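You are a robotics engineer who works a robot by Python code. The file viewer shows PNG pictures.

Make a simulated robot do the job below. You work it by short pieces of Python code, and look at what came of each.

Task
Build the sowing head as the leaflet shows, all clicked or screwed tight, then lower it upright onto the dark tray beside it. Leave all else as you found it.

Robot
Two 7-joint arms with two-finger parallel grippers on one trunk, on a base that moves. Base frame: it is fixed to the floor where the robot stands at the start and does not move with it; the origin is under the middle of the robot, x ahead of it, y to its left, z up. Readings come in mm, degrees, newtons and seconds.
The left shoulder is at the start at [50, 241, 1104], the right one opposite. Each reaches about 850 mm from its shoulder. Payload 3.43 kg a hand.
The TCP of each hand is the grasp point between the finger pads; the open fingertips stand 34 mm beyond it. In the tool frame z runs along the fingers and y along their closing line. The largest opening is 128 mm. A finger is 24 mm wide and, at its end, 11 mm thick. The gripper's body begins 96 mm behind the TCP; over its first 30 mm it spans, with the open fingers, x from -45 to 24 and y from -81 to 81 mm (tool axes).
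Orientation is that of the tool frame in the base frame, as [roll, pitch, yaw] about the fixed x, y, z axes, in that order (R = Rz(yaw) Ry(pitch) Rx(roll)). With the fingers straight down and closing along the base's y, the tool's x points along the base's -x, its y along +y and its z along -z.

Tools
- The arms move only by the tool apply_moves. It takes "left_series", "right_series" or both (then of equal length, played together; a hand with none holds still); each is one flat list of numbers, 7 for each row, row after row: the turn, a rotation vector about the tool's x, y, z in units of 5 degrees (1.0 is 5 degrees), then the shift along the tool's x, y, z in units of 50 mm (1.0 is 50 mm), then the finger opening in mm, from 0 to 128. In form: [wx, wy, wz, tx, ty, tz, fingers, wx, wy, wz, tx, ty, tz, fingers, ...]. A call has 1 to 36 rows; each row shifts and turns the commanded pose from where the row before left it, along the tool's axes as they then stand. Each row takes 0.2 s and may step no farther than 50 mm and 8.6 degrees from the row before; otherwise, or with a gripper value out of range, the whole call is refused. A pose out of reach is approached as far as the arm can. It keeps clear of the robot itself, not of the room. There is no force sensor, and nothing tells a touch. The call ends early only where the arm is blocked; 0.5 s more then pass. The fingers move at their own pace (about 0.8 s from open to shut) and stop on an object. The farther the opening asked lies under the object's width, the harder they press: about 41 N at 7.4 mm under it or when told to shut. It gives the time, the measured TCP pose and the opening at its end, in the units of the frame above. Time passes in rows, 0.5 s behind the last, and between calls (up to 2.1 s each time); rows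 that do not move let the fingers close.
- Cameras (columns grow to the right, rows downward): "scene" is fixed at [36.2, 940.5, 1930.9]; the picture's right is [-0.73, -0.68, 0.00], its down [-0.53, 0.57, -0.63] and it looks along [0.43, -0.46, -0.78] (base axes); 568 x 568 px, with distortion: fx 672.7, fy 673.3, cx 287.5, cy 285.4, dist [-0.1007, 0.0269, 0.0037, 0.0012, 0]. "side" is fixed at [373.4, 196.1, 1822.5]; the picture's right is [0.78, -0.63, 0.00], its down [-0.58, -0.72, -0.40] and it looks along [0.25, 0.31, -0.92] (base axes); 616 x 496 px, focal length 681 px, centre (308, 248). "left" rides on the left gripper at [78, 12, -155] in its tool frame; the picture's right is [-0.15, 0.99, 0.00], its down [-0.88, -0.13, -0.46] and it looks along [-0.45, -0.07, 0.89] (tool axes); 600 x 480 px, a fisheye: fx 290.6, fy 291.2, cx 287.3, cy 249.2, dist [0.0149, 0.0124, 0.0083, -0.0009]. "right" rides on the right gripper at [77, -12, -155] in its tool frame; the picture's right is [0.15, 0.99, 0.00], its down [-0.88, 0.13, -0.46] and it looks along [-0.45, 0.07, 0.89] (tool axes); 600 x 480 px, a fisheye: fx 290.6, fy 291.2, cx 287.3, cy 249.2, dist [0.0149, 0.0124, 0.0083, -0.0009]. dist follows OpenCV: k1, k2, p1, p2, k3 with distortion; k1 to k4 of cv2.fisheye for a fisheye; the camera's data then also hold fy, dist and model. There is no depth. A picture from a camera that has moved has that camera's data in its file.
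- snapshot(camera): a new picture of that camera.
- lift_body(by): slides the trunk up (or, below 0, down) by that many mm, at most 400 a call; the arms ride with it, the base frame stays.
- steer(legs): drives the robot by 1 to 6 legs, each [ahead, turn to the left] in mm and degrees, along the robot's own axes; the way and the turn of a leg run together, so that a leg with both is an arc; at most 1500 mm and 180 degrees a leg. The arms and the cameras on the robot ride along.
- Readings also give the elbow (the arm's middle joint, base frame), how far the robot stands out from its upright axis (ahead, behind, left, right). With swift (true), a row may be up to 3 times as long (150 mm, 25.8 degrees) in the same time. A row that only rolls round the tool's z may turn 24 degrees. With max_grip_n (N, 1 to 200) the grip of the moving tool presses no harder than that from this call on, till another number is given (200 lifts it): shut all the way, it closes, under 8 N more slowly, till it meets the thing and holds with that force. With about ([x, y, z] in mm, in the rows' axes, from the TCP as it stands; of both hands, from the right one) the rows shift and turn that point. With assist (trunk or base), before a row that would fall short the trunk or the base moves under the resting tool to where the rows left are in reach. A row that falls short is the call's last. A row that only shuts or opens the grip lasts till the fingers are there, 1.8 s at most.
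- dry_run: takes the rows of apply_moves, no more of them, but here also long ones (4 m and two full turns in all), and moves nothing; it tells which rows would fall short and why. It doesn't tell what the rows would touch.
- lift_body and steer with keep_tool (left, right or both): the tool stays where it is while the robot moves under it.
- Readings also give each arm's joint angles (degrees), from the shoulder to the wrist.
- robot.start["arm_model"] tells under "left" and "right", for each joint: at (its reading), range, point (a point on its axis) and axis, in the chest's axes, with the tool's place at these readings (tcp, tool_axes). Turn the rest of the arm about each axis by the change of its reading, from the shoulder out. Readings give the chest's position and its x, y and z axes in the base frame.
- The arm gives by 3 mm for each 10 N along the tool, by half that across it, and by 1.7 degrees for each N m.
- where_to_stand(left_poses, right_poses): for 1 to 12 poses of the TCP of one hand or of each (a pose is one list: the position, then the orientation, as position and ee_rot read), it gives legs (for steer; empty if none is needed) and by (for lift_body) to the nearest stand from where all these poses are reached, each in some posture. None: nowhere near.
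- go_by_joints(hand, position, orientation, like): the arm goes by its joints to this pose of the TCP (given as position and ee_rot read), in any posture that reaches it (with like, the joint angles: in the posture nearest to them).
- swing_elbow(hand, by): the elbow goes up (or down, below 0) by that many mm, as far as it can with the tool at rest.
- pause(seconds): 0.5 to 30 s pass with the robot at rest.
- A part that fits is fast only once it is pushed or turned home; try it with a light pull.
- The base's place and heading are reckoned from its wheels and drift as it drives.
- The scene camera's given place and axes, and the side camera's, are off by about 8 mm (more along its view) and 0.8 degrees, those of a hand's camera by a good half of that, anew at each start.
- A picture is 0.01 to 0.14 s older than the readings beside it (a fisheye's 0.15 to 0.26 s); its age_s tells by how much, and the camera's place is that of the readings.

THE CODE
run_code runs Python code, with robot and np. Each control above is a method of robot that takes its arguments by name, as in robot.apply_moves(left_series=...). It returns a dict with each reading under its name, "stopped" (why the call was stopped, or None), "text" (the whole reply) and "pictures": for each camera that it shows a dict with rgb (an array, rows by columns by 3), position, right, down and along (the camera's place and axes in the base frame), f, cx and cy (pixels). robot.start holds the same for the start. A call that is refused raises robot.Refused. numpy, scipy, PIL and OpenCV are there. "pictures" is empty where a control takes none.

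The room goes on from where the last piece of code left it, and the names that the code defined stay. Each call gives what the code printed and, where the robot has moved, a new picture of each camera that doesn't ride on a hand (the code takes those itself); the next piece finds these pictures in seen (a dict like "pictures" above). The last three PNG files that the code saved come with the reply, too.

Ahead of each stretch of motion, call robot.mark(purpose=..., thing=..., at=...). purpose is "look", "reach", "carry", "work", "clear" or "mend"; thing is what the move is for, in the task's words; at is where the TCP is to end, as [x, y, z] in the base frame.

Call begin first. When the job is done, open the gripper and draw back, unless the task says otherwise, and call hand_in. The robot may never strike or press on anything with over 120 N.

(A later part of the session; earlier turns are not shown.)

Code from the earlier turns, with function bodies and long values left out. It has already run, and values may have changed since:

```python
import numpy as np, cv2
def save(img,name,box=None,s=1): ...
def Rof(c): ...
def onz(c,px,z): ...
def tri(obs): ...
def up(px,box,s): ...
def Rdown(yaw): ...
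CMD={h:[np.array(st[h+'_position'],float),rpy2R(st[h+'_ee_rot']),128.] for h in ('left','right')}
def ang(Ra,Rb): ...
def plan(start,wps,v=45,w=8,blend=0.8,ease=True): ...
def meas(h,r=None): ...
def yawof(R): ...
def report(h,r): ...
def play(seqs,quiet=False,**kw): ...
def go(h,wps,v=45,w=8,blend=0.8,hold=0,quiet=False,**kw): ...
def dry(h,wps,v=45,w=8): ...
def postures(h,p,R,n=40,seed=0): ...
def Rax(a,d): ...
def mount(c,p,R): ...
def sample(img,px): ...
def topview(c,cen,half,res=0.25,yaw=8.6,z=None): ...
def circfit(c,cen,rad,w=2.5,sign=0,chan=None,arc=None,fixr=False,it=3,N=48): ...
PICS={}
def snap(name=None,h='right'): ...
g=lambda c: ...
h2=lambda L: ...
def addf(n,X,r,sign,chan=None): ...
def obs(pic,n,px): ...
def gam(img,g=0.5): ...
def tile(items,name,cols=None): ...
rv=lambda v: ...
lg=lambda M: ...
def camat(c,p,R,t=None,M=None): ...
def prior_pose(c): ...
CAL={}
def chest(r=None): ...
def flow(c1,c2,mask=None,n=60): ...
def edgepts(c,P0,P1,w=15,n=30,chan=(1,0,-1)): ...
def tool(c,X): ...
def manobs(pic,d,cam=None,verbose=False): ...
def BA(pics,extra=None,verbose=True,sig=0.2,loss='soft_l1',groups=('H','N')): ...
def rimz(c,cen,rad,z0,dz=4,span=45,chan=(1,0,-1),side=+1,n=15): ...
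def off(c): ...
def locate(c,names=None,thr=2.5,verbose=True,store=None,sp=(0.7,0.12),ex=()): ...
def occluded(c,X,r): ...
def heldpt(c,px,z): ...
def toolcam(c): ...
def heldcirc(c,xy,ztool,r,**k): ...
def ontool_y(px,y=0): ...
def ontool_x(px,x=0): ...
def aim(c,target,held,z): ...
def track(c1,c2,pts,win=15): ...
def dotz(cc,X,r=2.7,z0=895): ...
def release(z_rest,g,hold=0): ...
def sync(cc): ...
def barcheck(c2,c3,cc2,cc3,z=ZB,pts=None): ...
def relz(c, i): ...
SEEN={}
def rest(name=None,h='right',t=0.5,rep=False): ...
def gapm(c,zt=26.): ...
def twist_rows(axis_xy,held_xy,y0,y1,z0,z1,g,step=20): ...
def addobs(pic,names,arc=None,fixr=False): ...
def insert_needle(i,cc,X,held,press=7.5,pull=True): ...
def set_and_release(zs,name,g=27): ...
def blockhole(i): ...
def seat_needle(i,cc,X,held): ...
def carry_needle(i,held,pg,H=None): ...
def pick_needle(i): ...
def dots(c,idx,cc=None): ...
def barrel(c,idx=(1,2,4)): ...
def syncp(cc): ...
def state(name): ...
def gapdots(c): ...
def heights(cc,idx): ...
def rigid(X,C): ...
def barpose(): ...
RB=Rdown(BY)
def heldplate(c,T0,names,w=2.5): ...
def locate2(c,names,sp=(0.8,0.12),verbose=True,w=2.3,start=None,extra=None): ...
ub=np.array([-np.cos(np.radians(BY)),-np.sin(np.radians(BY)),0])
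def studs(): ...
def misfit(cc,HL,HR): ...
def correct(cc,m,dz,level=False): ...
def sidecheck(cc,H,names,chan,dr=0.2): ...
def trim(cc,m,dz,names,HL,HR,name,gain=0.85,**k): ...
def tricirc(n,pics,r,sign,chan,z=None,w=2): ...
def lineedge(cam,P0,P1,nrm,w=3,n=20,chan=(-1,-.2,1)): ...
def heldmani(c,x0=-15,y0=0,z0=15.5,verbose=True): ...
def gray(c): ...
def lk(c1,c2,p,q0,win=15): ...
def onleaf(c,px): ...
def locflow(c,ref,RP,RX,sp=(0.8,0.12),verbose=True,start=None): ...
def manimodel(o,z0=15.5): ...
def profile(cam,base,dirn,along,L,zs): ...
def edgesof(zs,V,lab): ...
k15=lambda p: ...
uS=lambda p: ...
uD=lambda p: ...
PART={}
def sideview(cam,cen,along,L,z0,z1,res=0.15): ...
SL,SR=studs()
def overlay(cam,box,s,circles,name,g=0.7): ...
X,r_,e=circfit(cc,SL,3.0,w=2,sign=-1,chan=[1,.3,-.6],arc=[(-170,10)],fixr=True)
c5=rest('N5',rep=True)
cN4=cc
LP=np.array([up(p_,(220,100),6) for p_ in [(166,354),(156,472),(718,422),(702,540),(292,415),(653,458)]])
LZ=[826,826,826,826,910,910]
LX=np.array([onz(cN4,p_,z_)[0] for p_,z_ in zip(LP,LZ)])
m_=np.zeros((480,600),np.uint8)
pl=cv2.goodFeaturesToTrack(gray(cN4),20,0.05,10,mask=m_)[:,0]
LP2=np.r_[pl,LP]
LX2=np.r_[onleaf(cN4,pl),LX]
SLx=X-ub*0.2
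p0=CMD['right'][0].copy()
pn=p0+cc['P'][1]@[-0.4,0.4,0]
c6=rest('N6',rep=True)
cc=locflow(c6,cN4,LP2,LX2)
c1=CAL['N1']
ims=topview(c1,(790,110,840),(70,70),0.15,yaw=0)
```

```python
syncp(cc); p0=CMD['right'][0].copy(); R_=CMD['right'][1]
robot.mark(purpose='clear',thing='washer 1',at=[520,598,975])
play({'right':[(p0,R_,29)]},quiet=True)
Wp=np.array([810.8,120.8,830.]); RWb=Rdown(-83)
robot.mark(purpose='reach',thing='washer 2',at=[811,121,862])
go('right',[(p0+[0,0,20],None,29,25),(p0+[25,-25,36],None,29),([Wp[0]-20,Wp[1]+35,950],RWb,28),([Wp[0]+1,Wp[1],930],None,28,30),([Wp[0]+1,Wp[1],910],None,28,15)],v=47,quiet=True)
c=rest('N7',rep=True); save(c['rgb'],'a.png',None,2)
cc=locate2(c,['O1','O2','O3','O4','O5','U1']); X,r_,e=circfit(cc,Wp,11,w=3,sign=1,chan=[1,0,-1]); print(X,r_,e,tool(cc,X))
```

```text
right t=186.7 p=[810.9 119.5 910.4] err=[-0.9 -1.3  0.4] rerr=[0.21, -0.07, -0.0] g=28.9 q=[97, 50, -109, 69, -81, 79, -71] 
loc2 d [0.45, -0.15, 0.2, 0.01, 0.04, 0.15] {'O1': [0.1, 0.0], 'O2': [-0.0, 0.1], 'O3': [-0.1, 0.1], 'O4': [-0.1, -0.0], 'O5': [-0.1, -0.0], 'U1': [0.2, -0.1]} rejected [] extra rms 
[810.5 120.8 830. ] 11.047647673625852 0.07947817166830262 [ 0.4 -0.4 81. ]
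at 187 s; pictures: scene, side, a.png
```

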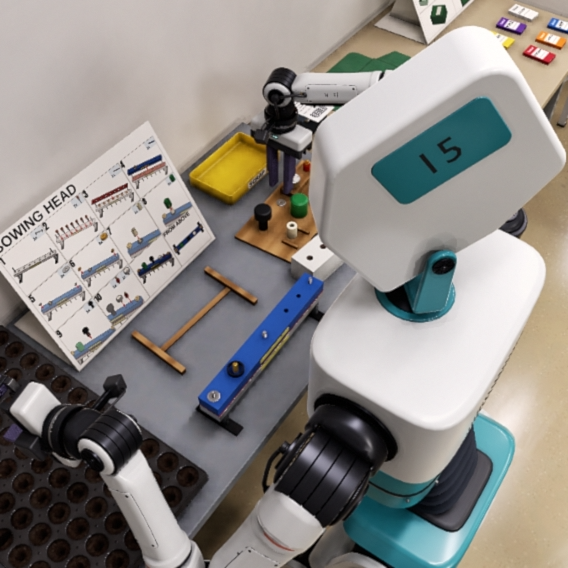

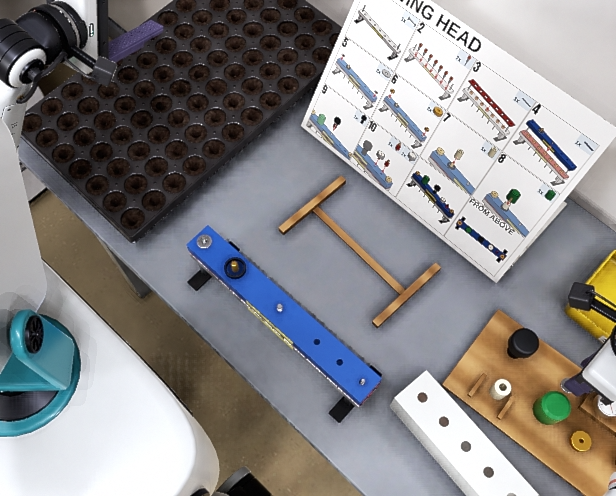

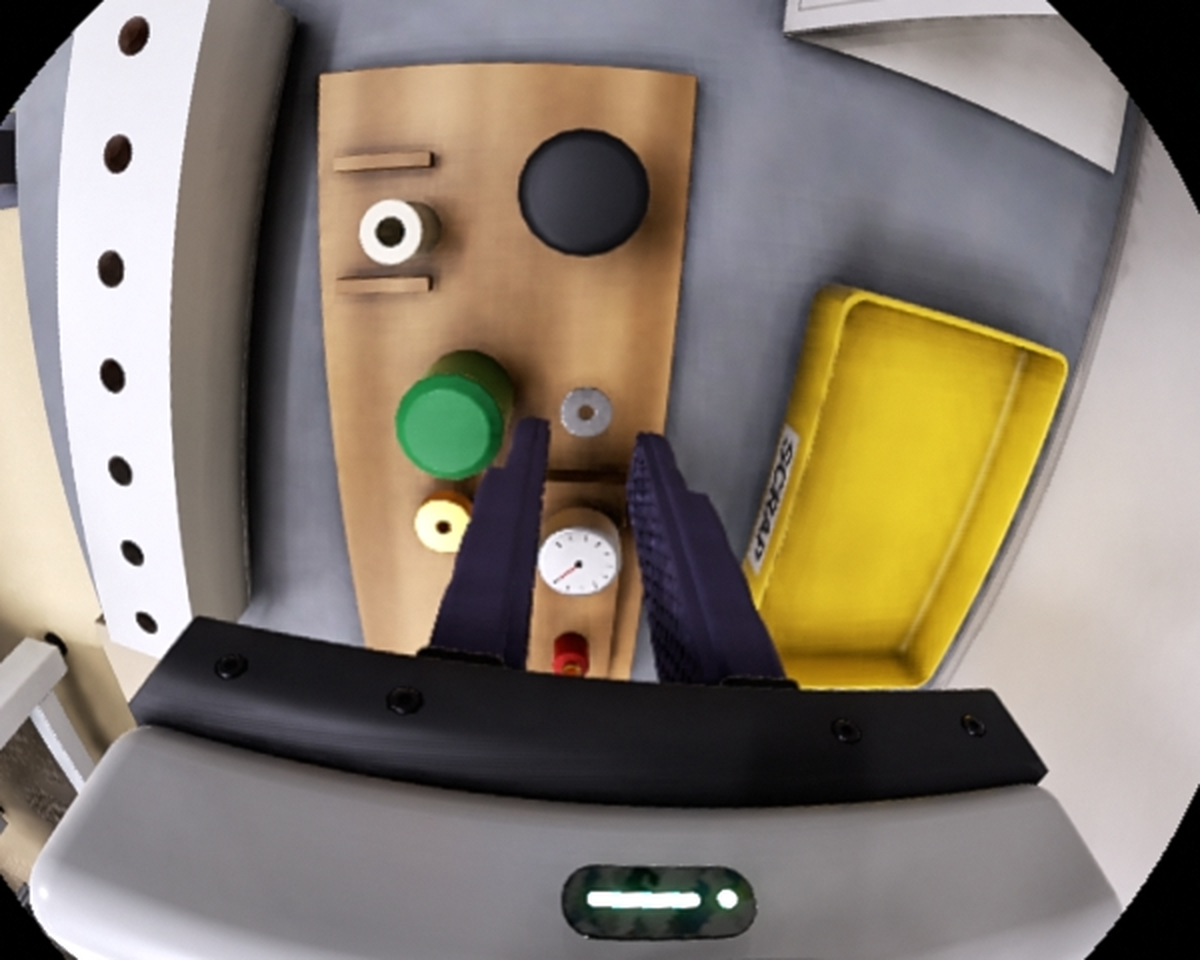

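```python
CAL['N7']=cc; syncp(cc); R_=CMD['right'][1]; xy=[X[0]+0.7,X[1]+0.1]
go('right',[([*xy,870],None,28,16),([*xy,860],None,28,5)],quiet=True)
c=rest('N8',rep=True); cc=locate2(c,['O2','O3','O4','U1']); X,r_,e=circfit(cc,X,11,w=3,sign=1,chan=[1,0,-1],arc=[(20,160),(210,340)]); print(cc['P'][0],X,r_,e,tool(cc,X))
save(c['rgb'],'a.png',(170,130,370,300),5)
```

```text
right t=188.5 p=[811.4 122.3 860.8] err=[0.2 1.4 0.8] rerr=[0.1, 0.01, -0.1] g=29.3 q=[91, 48, -109, 67, -82, 74, -72] 
loc2 d [0.53, -0.65, 1.24, 0.01, 0.02, 0.1] {'O2': [-0.0, 0.1], 'O3': [-0.0, 0.0], 'O4': [-0.0, -0.1], 'U1': [0.1, 0.0]} rejected [] extra rms 
[810.7 121.2 862.1] [810.4 120.6 830. ] 11.22880485006742 0.05018437833513545 [-0.6 -0.4 32.1]
at 189 s; pictures: scene, side, a.png
```

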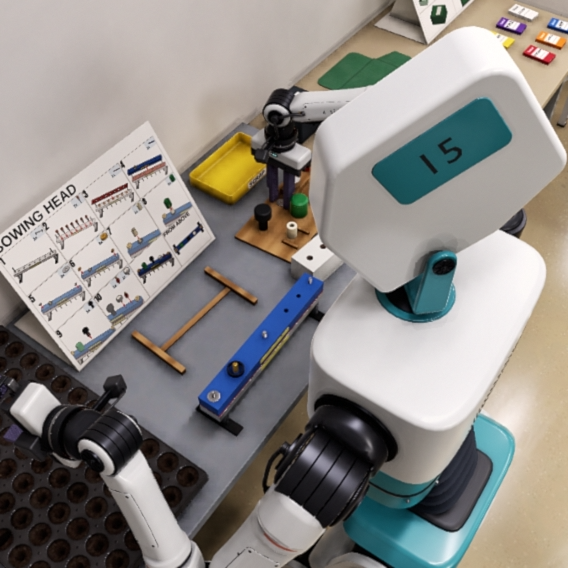

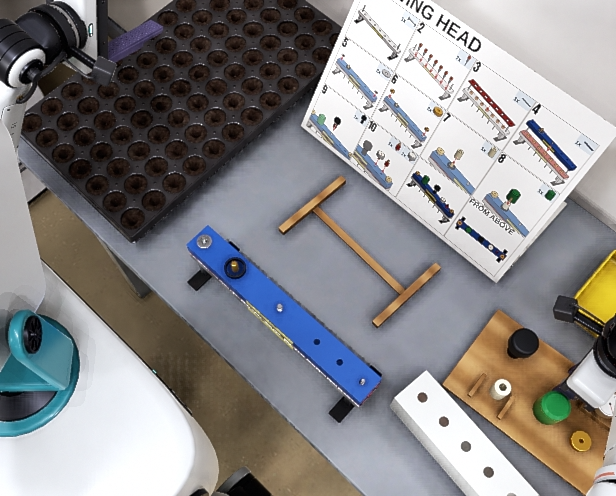

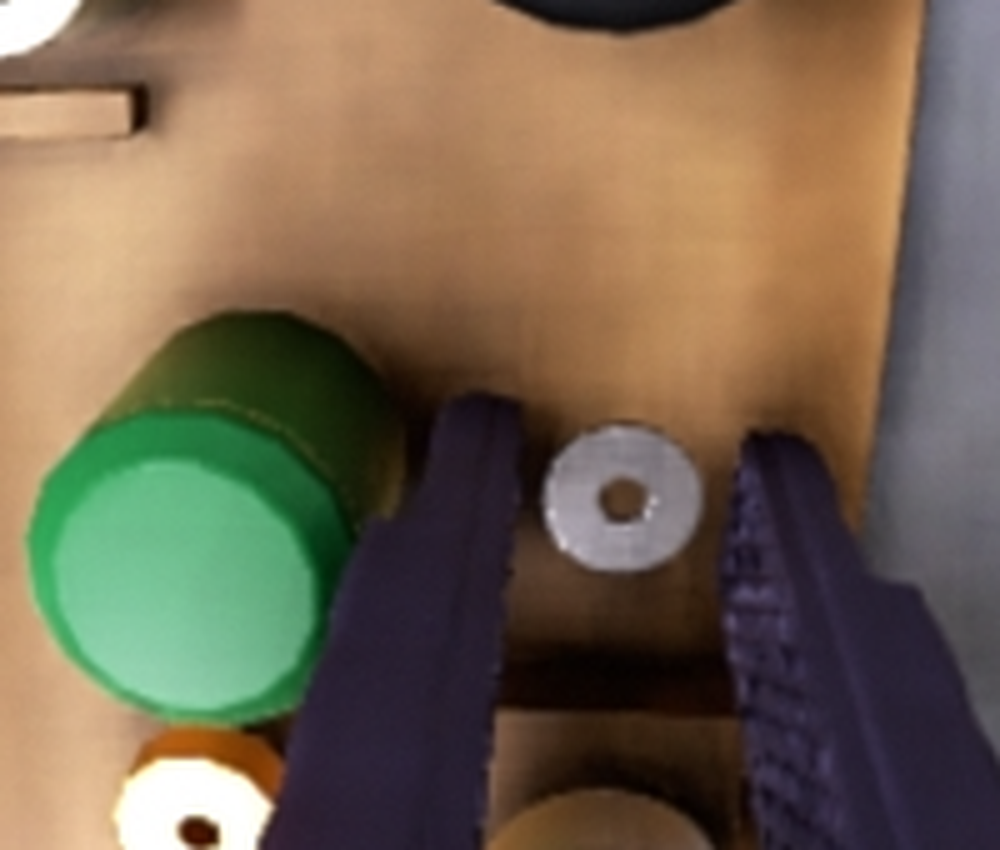

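```python
p0=CMD['right'][0].copy(); p0[2]=860.6
play({'right':[(p0,R_,28),(p0,R_,0)]},max_grip_n=15)
robot.mark(purpose='carry',thing='washer 2',at=[563,301,945])
T=SR-ub*18; T[2]=963
go('right',[(p0+[0,0,8],None,0,7),(p0+[0,0,62],None,0,28),(p0+[-30,20,100],None,0),(T+[40,-30,12],RB,0),(T+[10,-9,6],None,0,25),(T,None,0,12)],v=46,quiet=True)
c=rest('N9',rep=True); cc=locate2(c,['M1','M2','O1','O2']); CAL['N9']=cc
X,r_,e=circfit(cc,SR,3.0,w=2,sign=-1,chan=[1,.3,-.6],arc=[(-170,10)],fixr=True); print(X,X-SR,e,tool(cc,X))
hh=heldcirc(c,(-.6,0),32.8,3.3,w=2,sign=0); print(hh)
p_,R_=cc['P']; overlay(cc,(270,175,325,250),14,[(X,3,'red'),([*X[:2],910],3,'yellow'),(p_+R_@hh[0],11,'lime'),(p_+R_@hh[0],3.4,'lime')],'a.png')
```

```text
right t=190.2 p=[811.3 122.6 860.8] err=[0.1 1.7 0.2] rerr=[0.01, -0.1, -0.1] g=20.0 q=[91, 48, -109, 67, -82, 74, -71] 
right t=193.9 p=[564.8 282.7 961.9] err=[-0.6 -0.9 -1.1] rerr=[-0.2, -0.03, -0.21] g=0.3 q=[108, 54, -106, 132, -83, 82, -14] 
loc2 d [0.34, -0.71, -0.71, 0.04, 0.0, 0.09] {'M1': [0.0, -0.0], 'M2': [-0.1, 0.2], 'O1': [0.1, -0.1]} rejected ['O2'] extra rms 
[563.  301.5 924. ] [0.2 0.  0. ] 0.07970845397178539 [19.2  0.6 36.7]
(array([-2. ,  1.2, 32.8]), np.float64(3.34540985222361), 0.2478989742924218)
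at 194 s; pictures: scene, side, a.png
```

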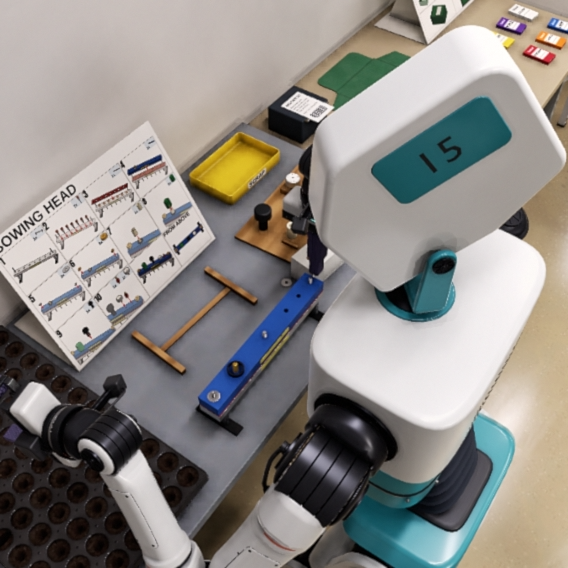

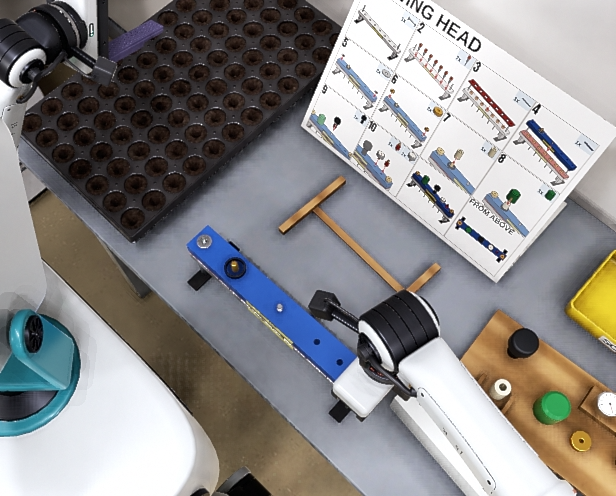

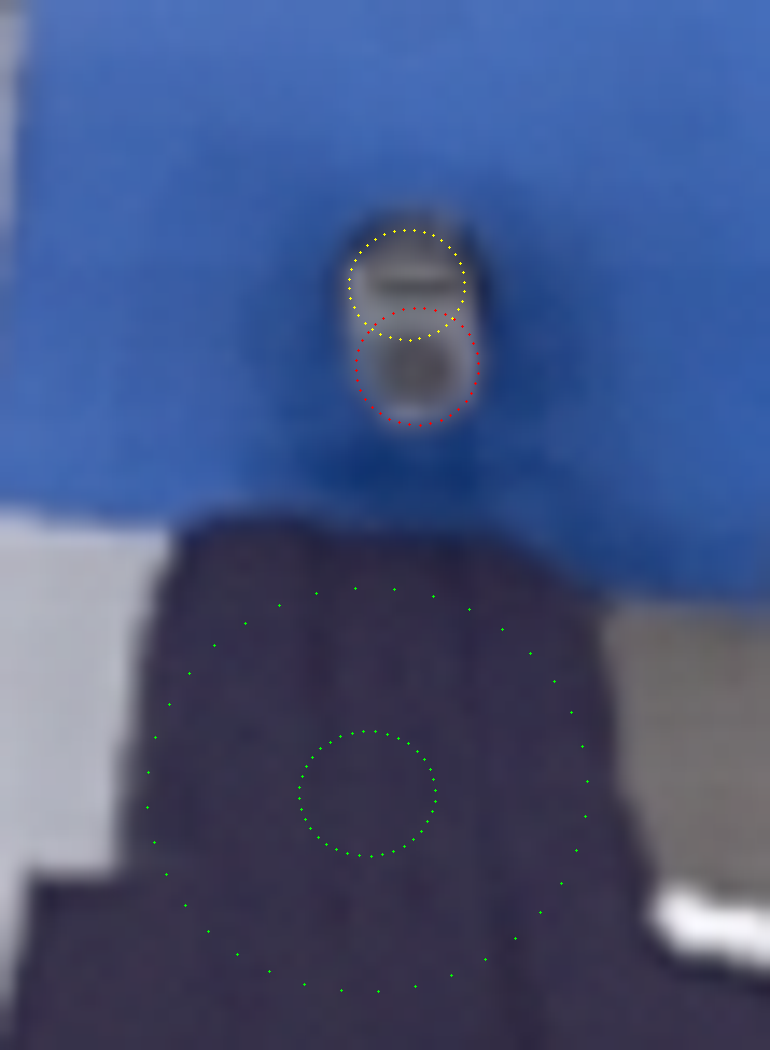

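```python
save(c['rgb'],'a.png',None,2); save(SEEN['N9']['scene']['rgb'],'b.png',(240,230,340,330),8)
print(onz(CAL['S0'],(286,282),822))
```

```text
[[644.1 281.4 822. ]]
at 194 s; pictures: a.png, b.png
```

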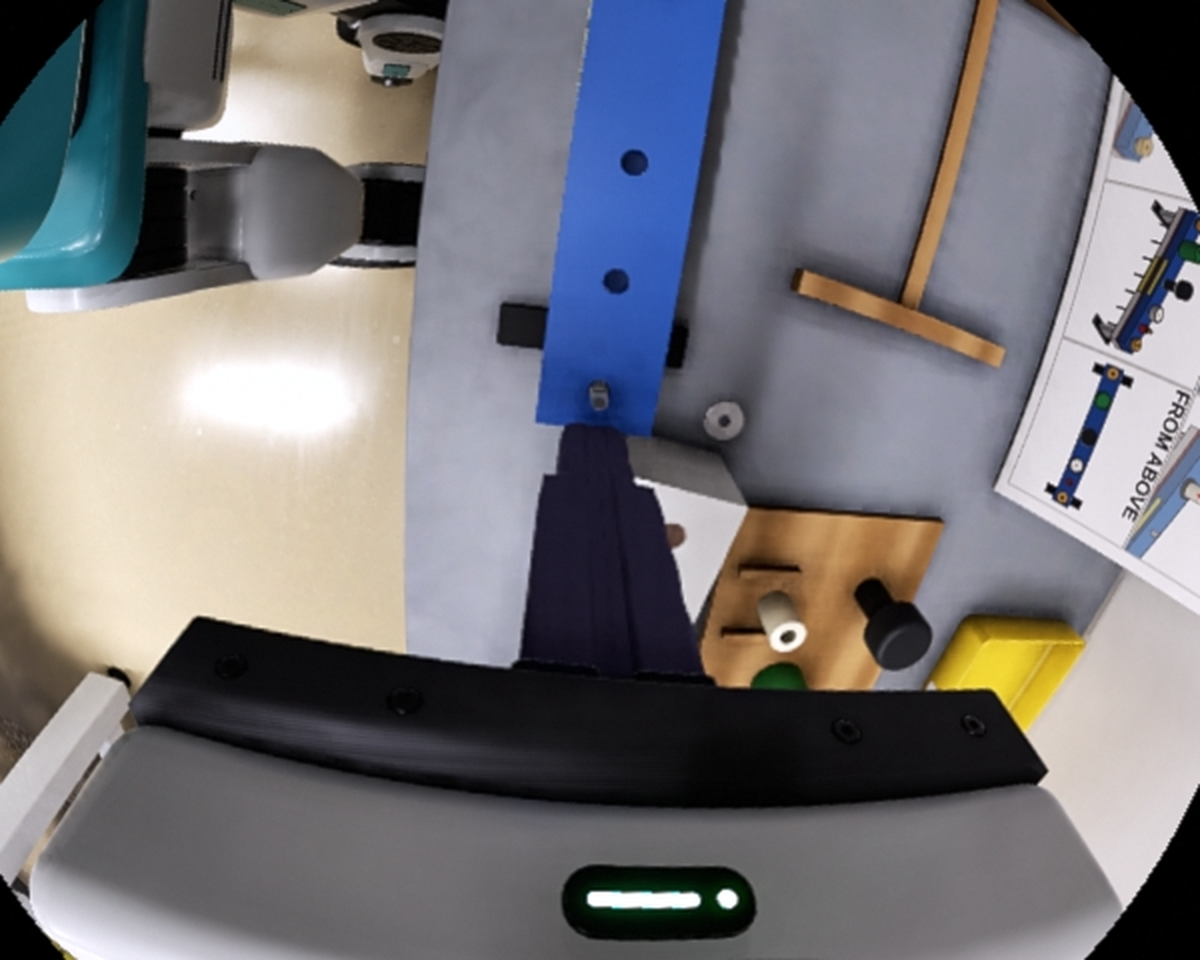

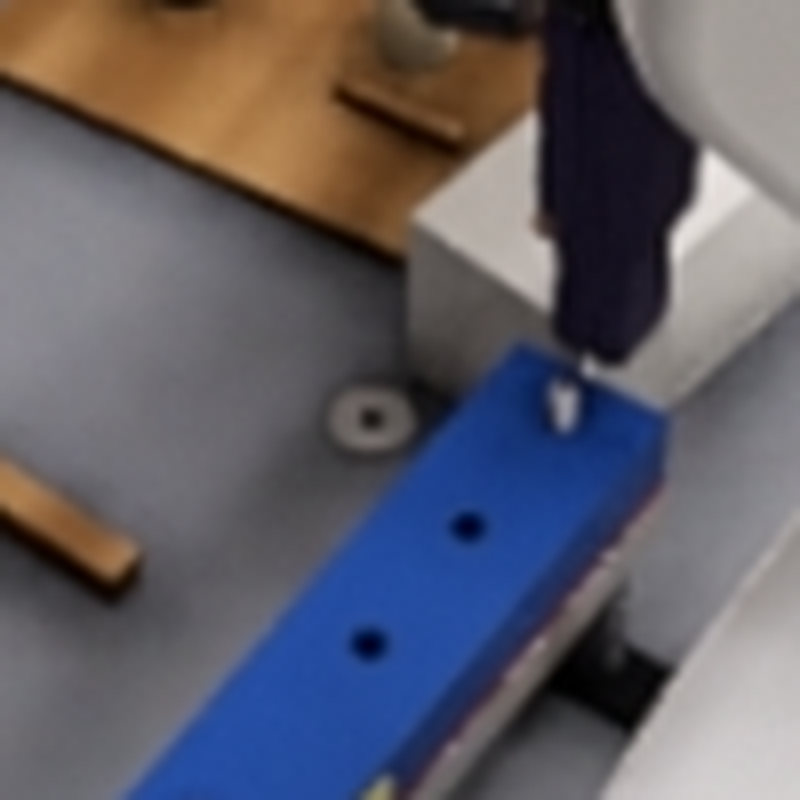

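```python
X,r_,e=circfit(cc,onz(cc,h2((724,420)),822)[0],11,w=3,sign=0); print(X,r_,e)
print('block end',tri([(cc,h2((748,506))),(CAL['P3'],k15((578,137))),(CAL['P2'],k15((549,228)))]),tri([(CAL['P3'],k15((445,92))),(CAL['P2'],k15((420,184))),(CAL['P4'],k15((472,3)))]))
syncp(cc); Wp=X.copy(); RWc=Rdown(-89.3); p0=CMD['right'][0].copy()
robot.mark(purpose='mend',thing='washer 2',at=[round(X[0]),round(X[1]),854])
go('right',[([p0[0]+55,p0[1]+3,962],RWc,30),([X[0],X[1]+2,945],None,30,30),([X[0],X[1]+2,922],None,30,15)],quiet=True,max_grip_n=8)
c=rest('N10',rep=True); cc=locate2(c,['M1','M2','O1','O2']); X,r_,e=circfit(cc,Wp,11,w=3,sign=0); print(X,r_,e,tool(cc,X))
save(c['rgb'],'a.png',(150,100,450,340),4)
```

```text
[644.2 281.3 822. ] 11.055802889381967 0.14850506985155576
block end (array([649.3, 261.9, 882.9]), array([0.2, 0.3, 0.3])) (array([589.4, 261.9, 880.7]), array([0.8, 0.4, 0.4]))
right t=195.8 p=[642.8 285.1 922.7] err=[-1.4  1.8  0.7] rerr=[0.1, 0.3, -0.3] g=30.3 q=[102, 49, -109, 115, -87, 78, -18] 
loc2 d [-0.09, -0.33, 0.01, -0.0, 0.0, 0.01] {'M1': [0.0, 0.0], 'M2': [-0.0, 0.0]} rejected ['O1', 'O2'] extra rms 
[643.9 281.  822. ] 10.740667153064212 0.13219483930902065 [ -3.4   1.8 101.1]
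at 196 s; pictures: scene, side, a.png
```

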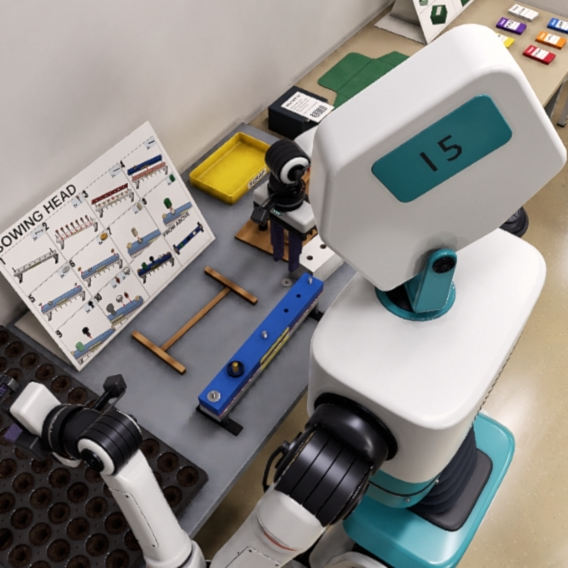

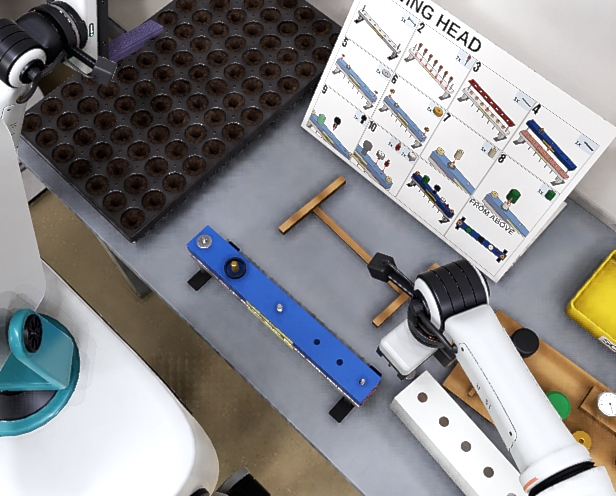

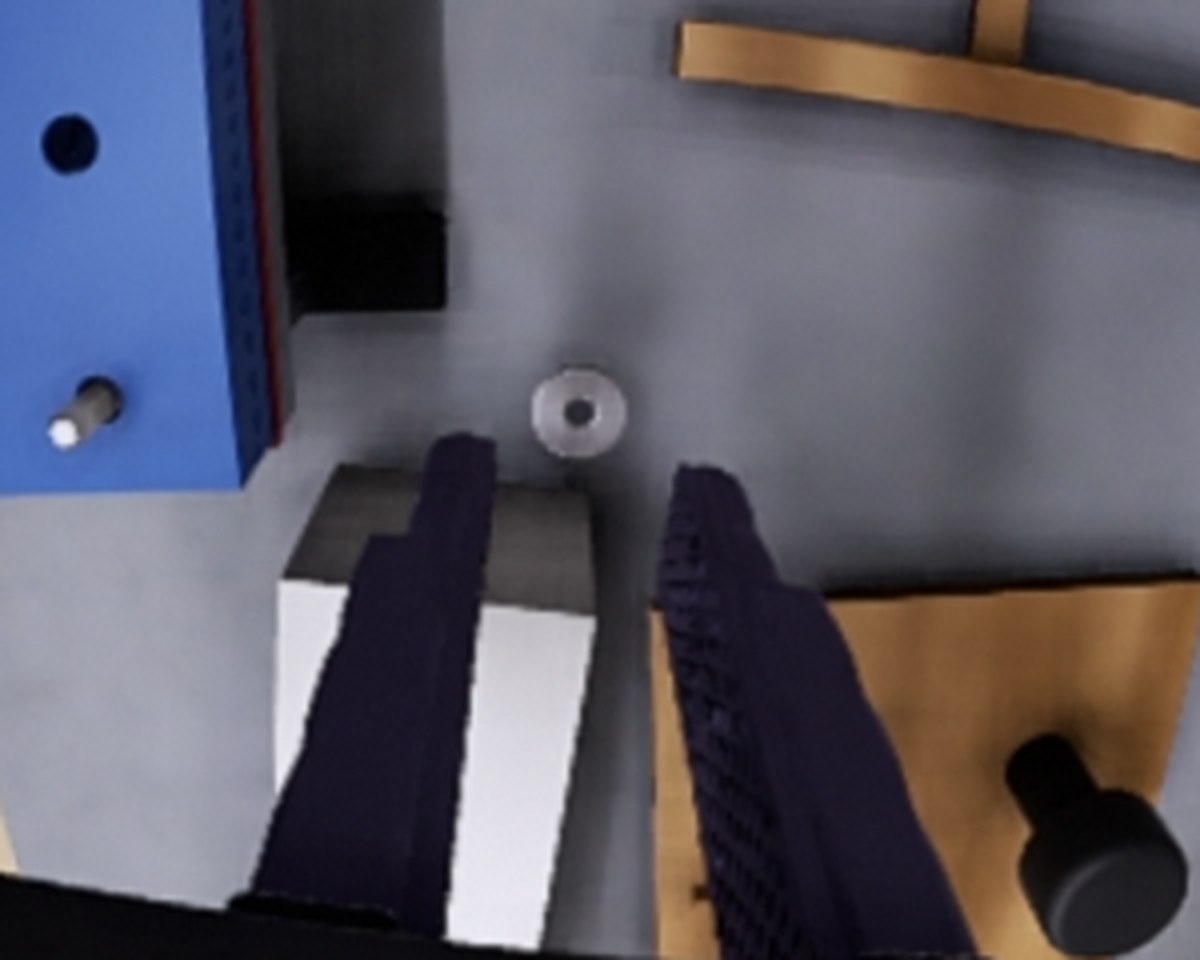

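```python
print(cc['P'], X, off(cc))
overlay(cc,(150,100,450,400),3,[(X,9,(255,0,0)),(X,3.3,(0,255,0))],'a.png')
save(SEEN['N10']['side']['rgb'],'b.png',None,2)
```

```text
(array([642.6, 284.3, 923.1]), array([[-0.,  1., -0.],
       [ 1.,  0.,  0.],
       [ 0., -0., -1.]])) [643.9 281.  822. ] [ 1.6 -1.  -1.1]
at 196 s; pictures: a.png, b.png
```

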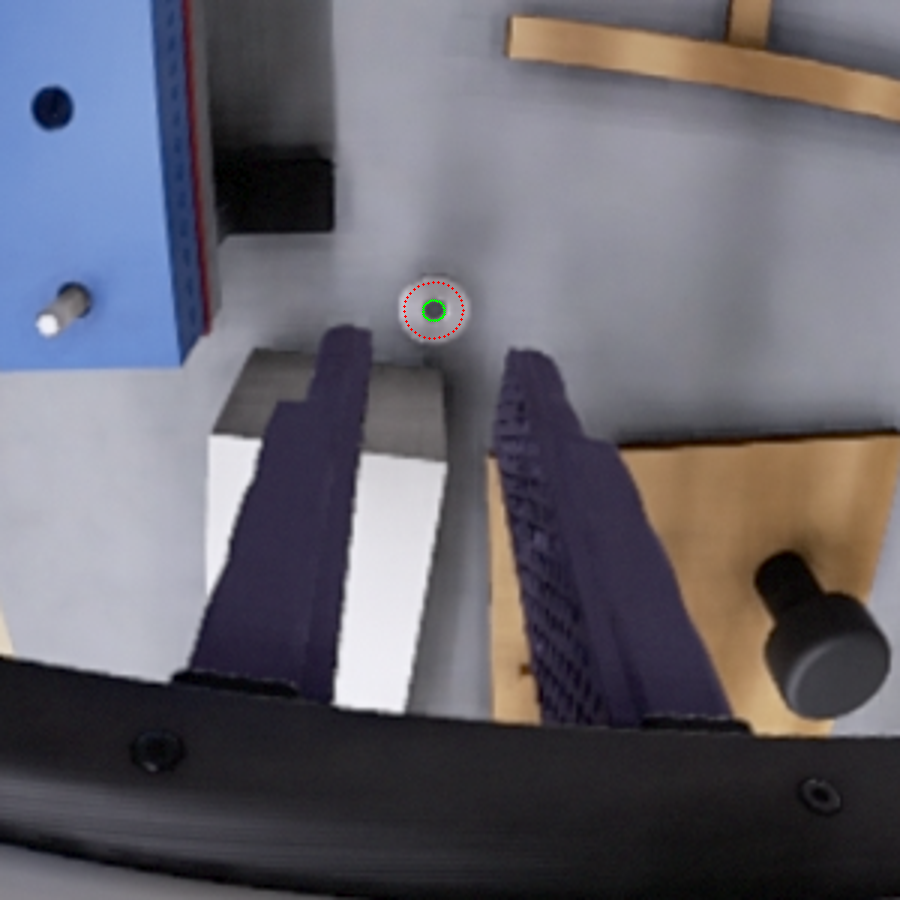

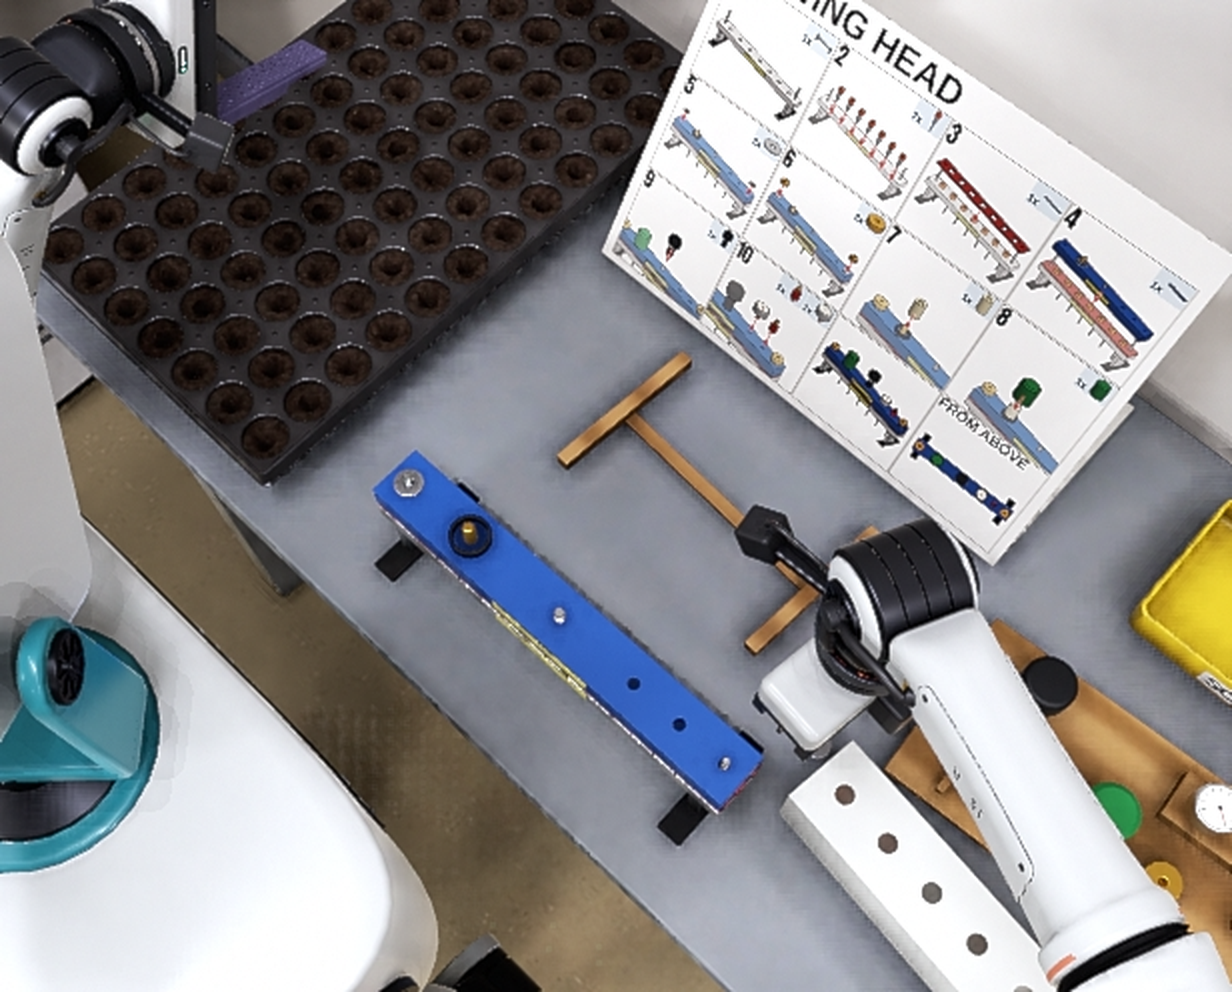

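```python
syncp(cc)
Wx=np.array([643.9,281.0,822.])
robot.mark(purpose='mend',thing='washer 2 (fallen on the table)',at=[643.9,281.6,854])
go('right',[((643.9,281.6,872),None,30,40),((643.9,281.6,852.0),None,30,10)],max_grip_n=8)
c=rest('N11',rep=True)
cc=camat(c,*prior_pose(c)); print(cc['P'][0])
Xt,rr,e=heldcirc(c,(0,0),32.0,3.3,w=2,sign=0); print(Xt,rr,e)
save(c['rgb'],'a.png',(200,130,400,330),5)
```

```text
right t=197.0 p=[644.6 280.6 854.4] err=[ 0.7 -1.   2.4] rerr=[0.1, 0.1, -0.4] g=29.6 q=[95, 48, -114, 112, -95, 70, -18] 
right t=197.5 p=[644.6 280.7 854.4] err=[ 0.7 -0.9  2.4] rerr=[-0.0, 0.1, -0.4] g=29.6 q=[95, 48, -114, 112, -95, 70, -18] 
[644.3 280.3 854.3]
[ 1.2 -0.9 32. ] 3.3835276694668646 0.06509855063968417
at 198 s; pictures: scene, side, a.png
```

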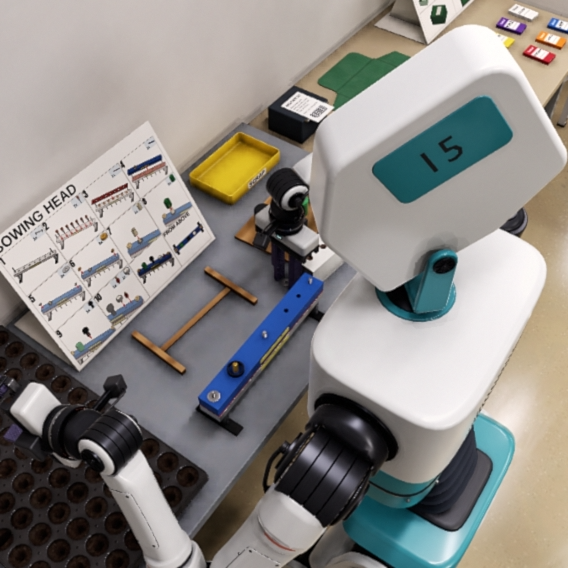

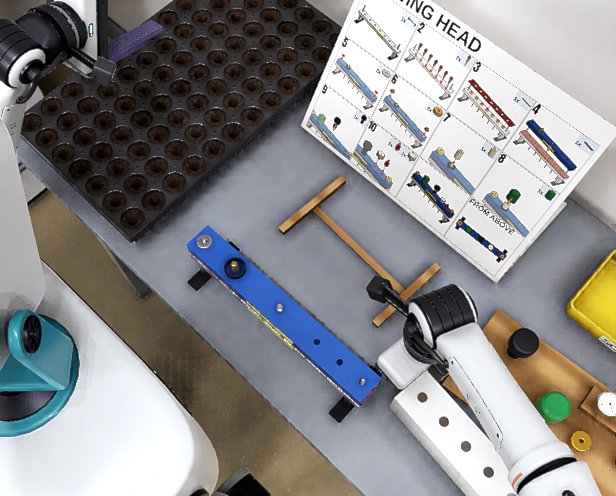

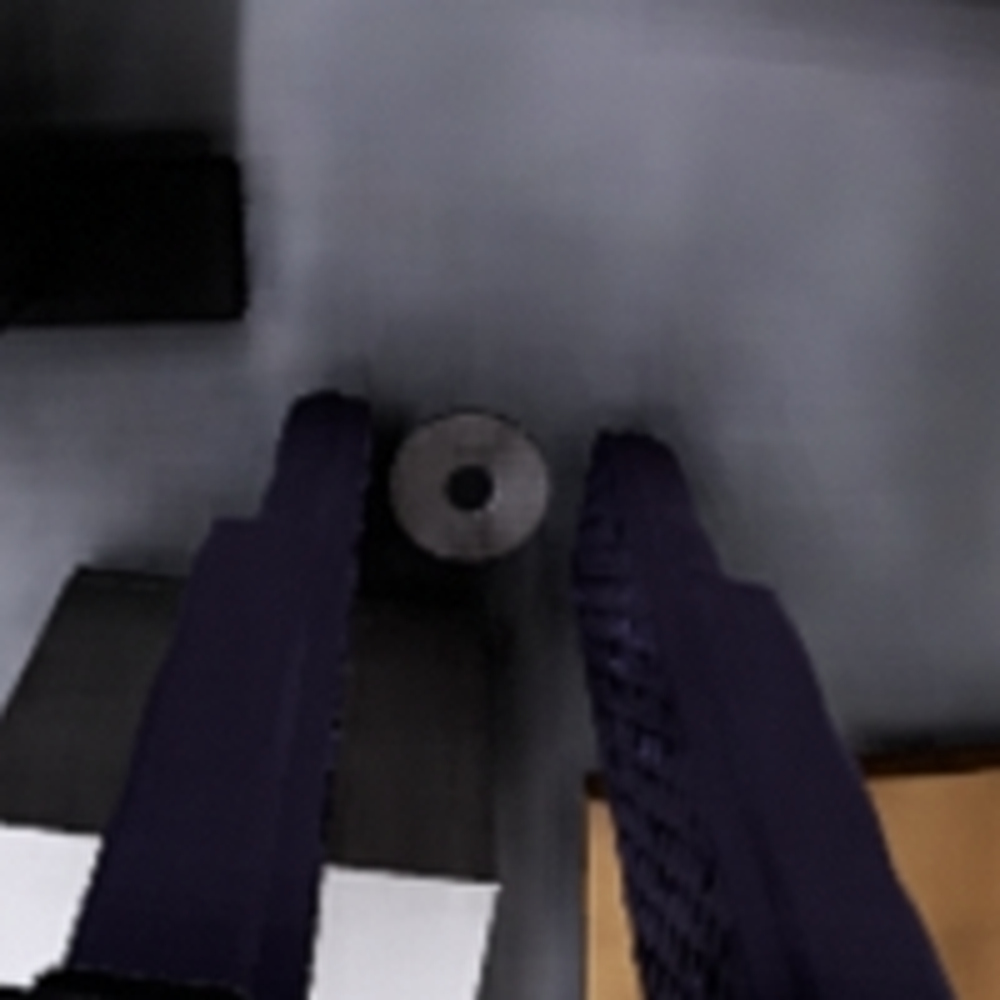

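```python
p=CMD['right'][0].copy()
play({'right':[(p,CMD['right'][1],0)]},max_grip_n=8)
c=rest('N12',rep=True)
Xt,rr,e=heldcirc(c,(1,0),32.0,3.3,w=2,sign=0); print(Xt,rr,e)
save(c['rgb'],'a.png',(200,130,400,330),5)
```

```text
right t=199.1 p=[644.1 280.  853.6] err=[ 0.2 -1.6  1.6] rerr=[-0.0, -0.0, -0.2] g=20.0 q=[95, 48, -114, 112, -95, 70, -17] 
right t=199.6 p=[644.1 280.  853.6] err=[ 0.2 -1.6  1.6] rerr=[-0.0, -0.0, -0.2] g=20.0 q=[95, 48, -114, 112, -95, 70, -17] 
[ 0.8 -0.2 32. ] 3.393028891310175 0.09233846515148025
at 200 s; pictures: scene, side, a.png
```

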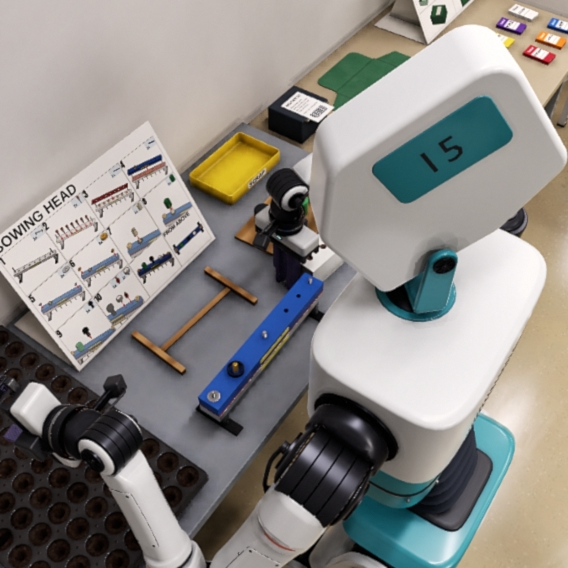

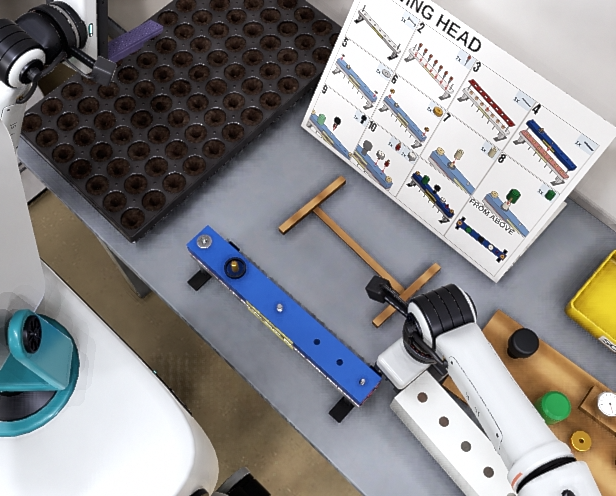

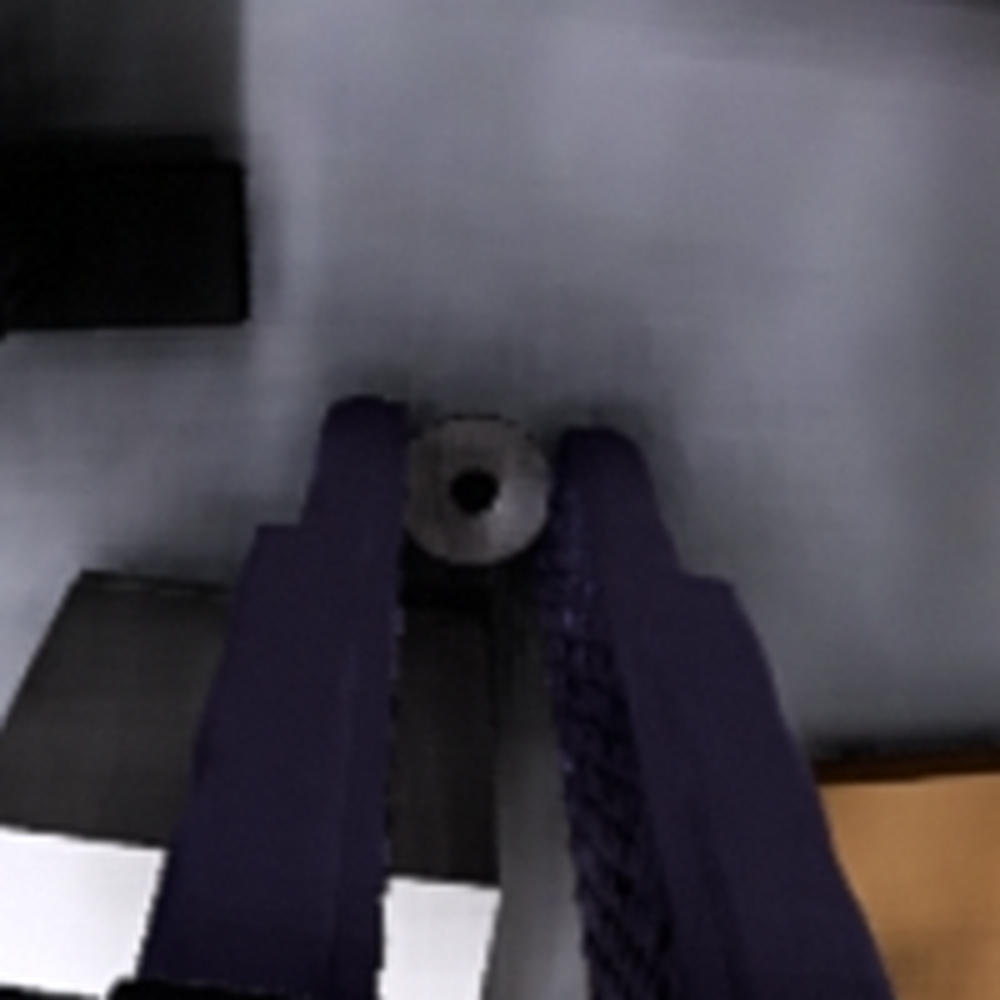

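```python
hov=np.array(SR,float)-18*np.array([ub[0],ub[1],0]); hov[2]=963
robot.mark(purpose='carry',thing='washer 2 to the right stud',at=hov.round(1).tolist())
r=go('right',[((643.9,281.6,858),None,0,4),((643.9,281.6,880),None,0,12)],max_grip_n=8)
if r['right_gripper_width']>18:
    go('right',[((641,282,935),None,0,22),((622,282.5,962),None,0,22),(hov,None,0,20)],max_grip_n=8)
c=rest('N13',rep=True)
save(c['rgb'],'a.png',(150,80,450,380),3)
```

```text
right t=201.0 p=[645.7 282.9 878.9] err=[ 1.8  1.3 -1.1] rerr=[0.0, -0.1, -0.4] g=20.0 q=[98, 48, -112, 114, -92, 73, -18] 
right t=203.0 p=[567.5 284.4 961.8] err=[ 2.1  0.8 -1.2] rerr=[0.0, -0.1, -0.4] g=20.0 q=[108, 54, -106, 132, -83, 82, -6] 
right t=203.5 p=[567.9 284.3 961.7] err=[ 2.5  0.7 -1.3] rerr=[-0.0, 0.0, -0.3] g=20.0 q=[108, 54, -106, 131, -83, 82, -7]
at 203 s; pictures: scene, side, a.png
```

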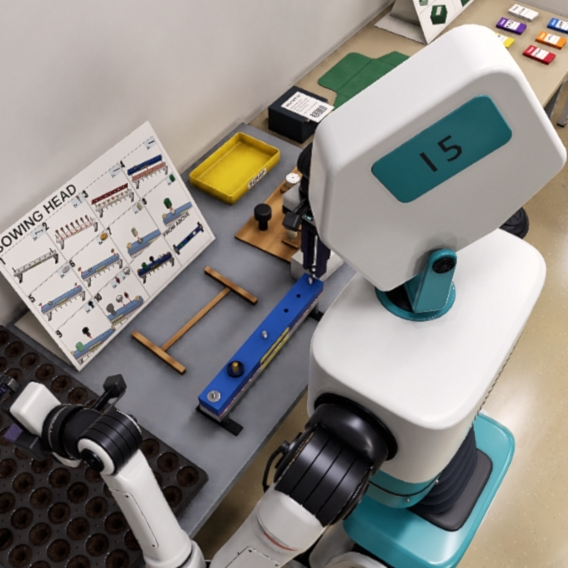

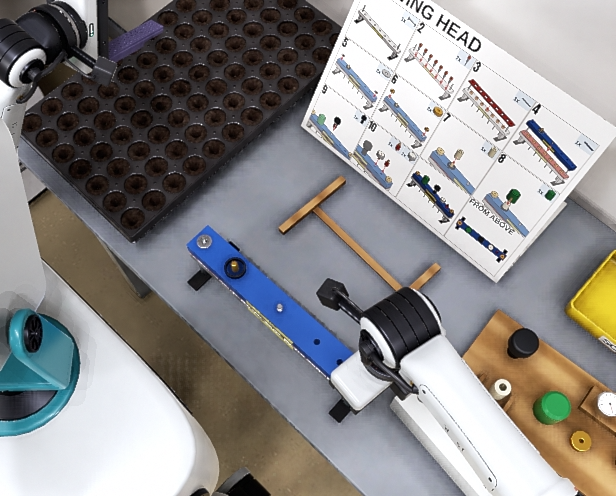

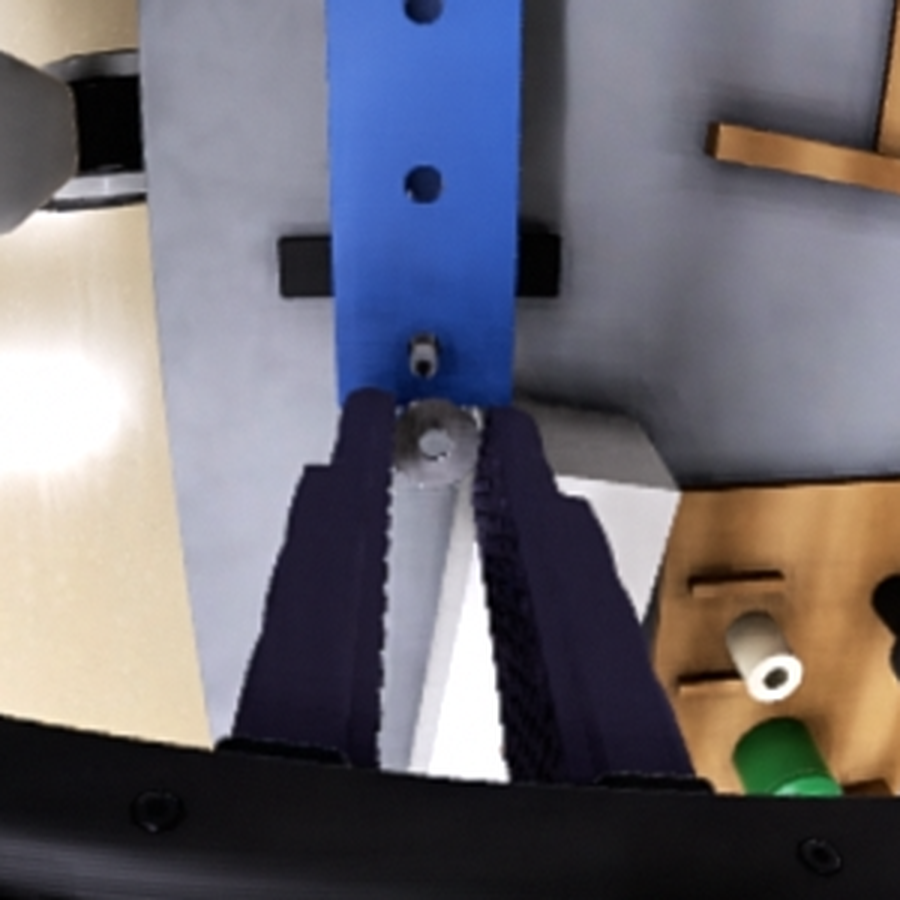

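```python
cc=locate2(c,['M1','M2'])
print(cc['P'][0], yawof(cc['P'][1]))
S_,r_,e_=circfit(cc,SR,3.0,w=2,sign=-1,chan=[1,.3,-.6],arc=[(-170,10)],fixr=True); print('stud',S_,r_,e_)
Xt,rr,e=heldcirc(c,(0.8,-0.2),32.3,3.3,w=2,sign=0); print('hole',Xt,rr,e)
Xo,rr,e=heldcirc(c,(0.8,-0.2),32.3,11,w=2,sign=0,arc=[(-45,45),(135,225)],fixr=True); print('outer',Xo,rr,e)
p,R=cc['P']
overlay(cc,(265,180,320,250),14,[(S_,3,(255,0,0)),(np.r_[S_[:2],910],3,(0,255,0)),(p+R@Xt,3.3,(255,255,0)),(p+R@Xt,11,(255,255,0))],'a.png')
```

```text
loc2 d [0.71, -0.4, 0.11, -0.0, -0.01, 0.0] {'M1': [-0.0, -0.0], 'M2': [0.1, 0.0]} rejected [] extra rms 
[568.2 284.1 962.1] -89.6410761733208
stud [563.1 301.3 924. ] 3.0 0.09246983381687435
hole [ 1.  -0.  32.3] 3.5133130717474925 0.17328756172000226
outer [ 1.2 -0.5 32.3] 11 0.2379258577770189
at 203 s; pictures: a.png
```

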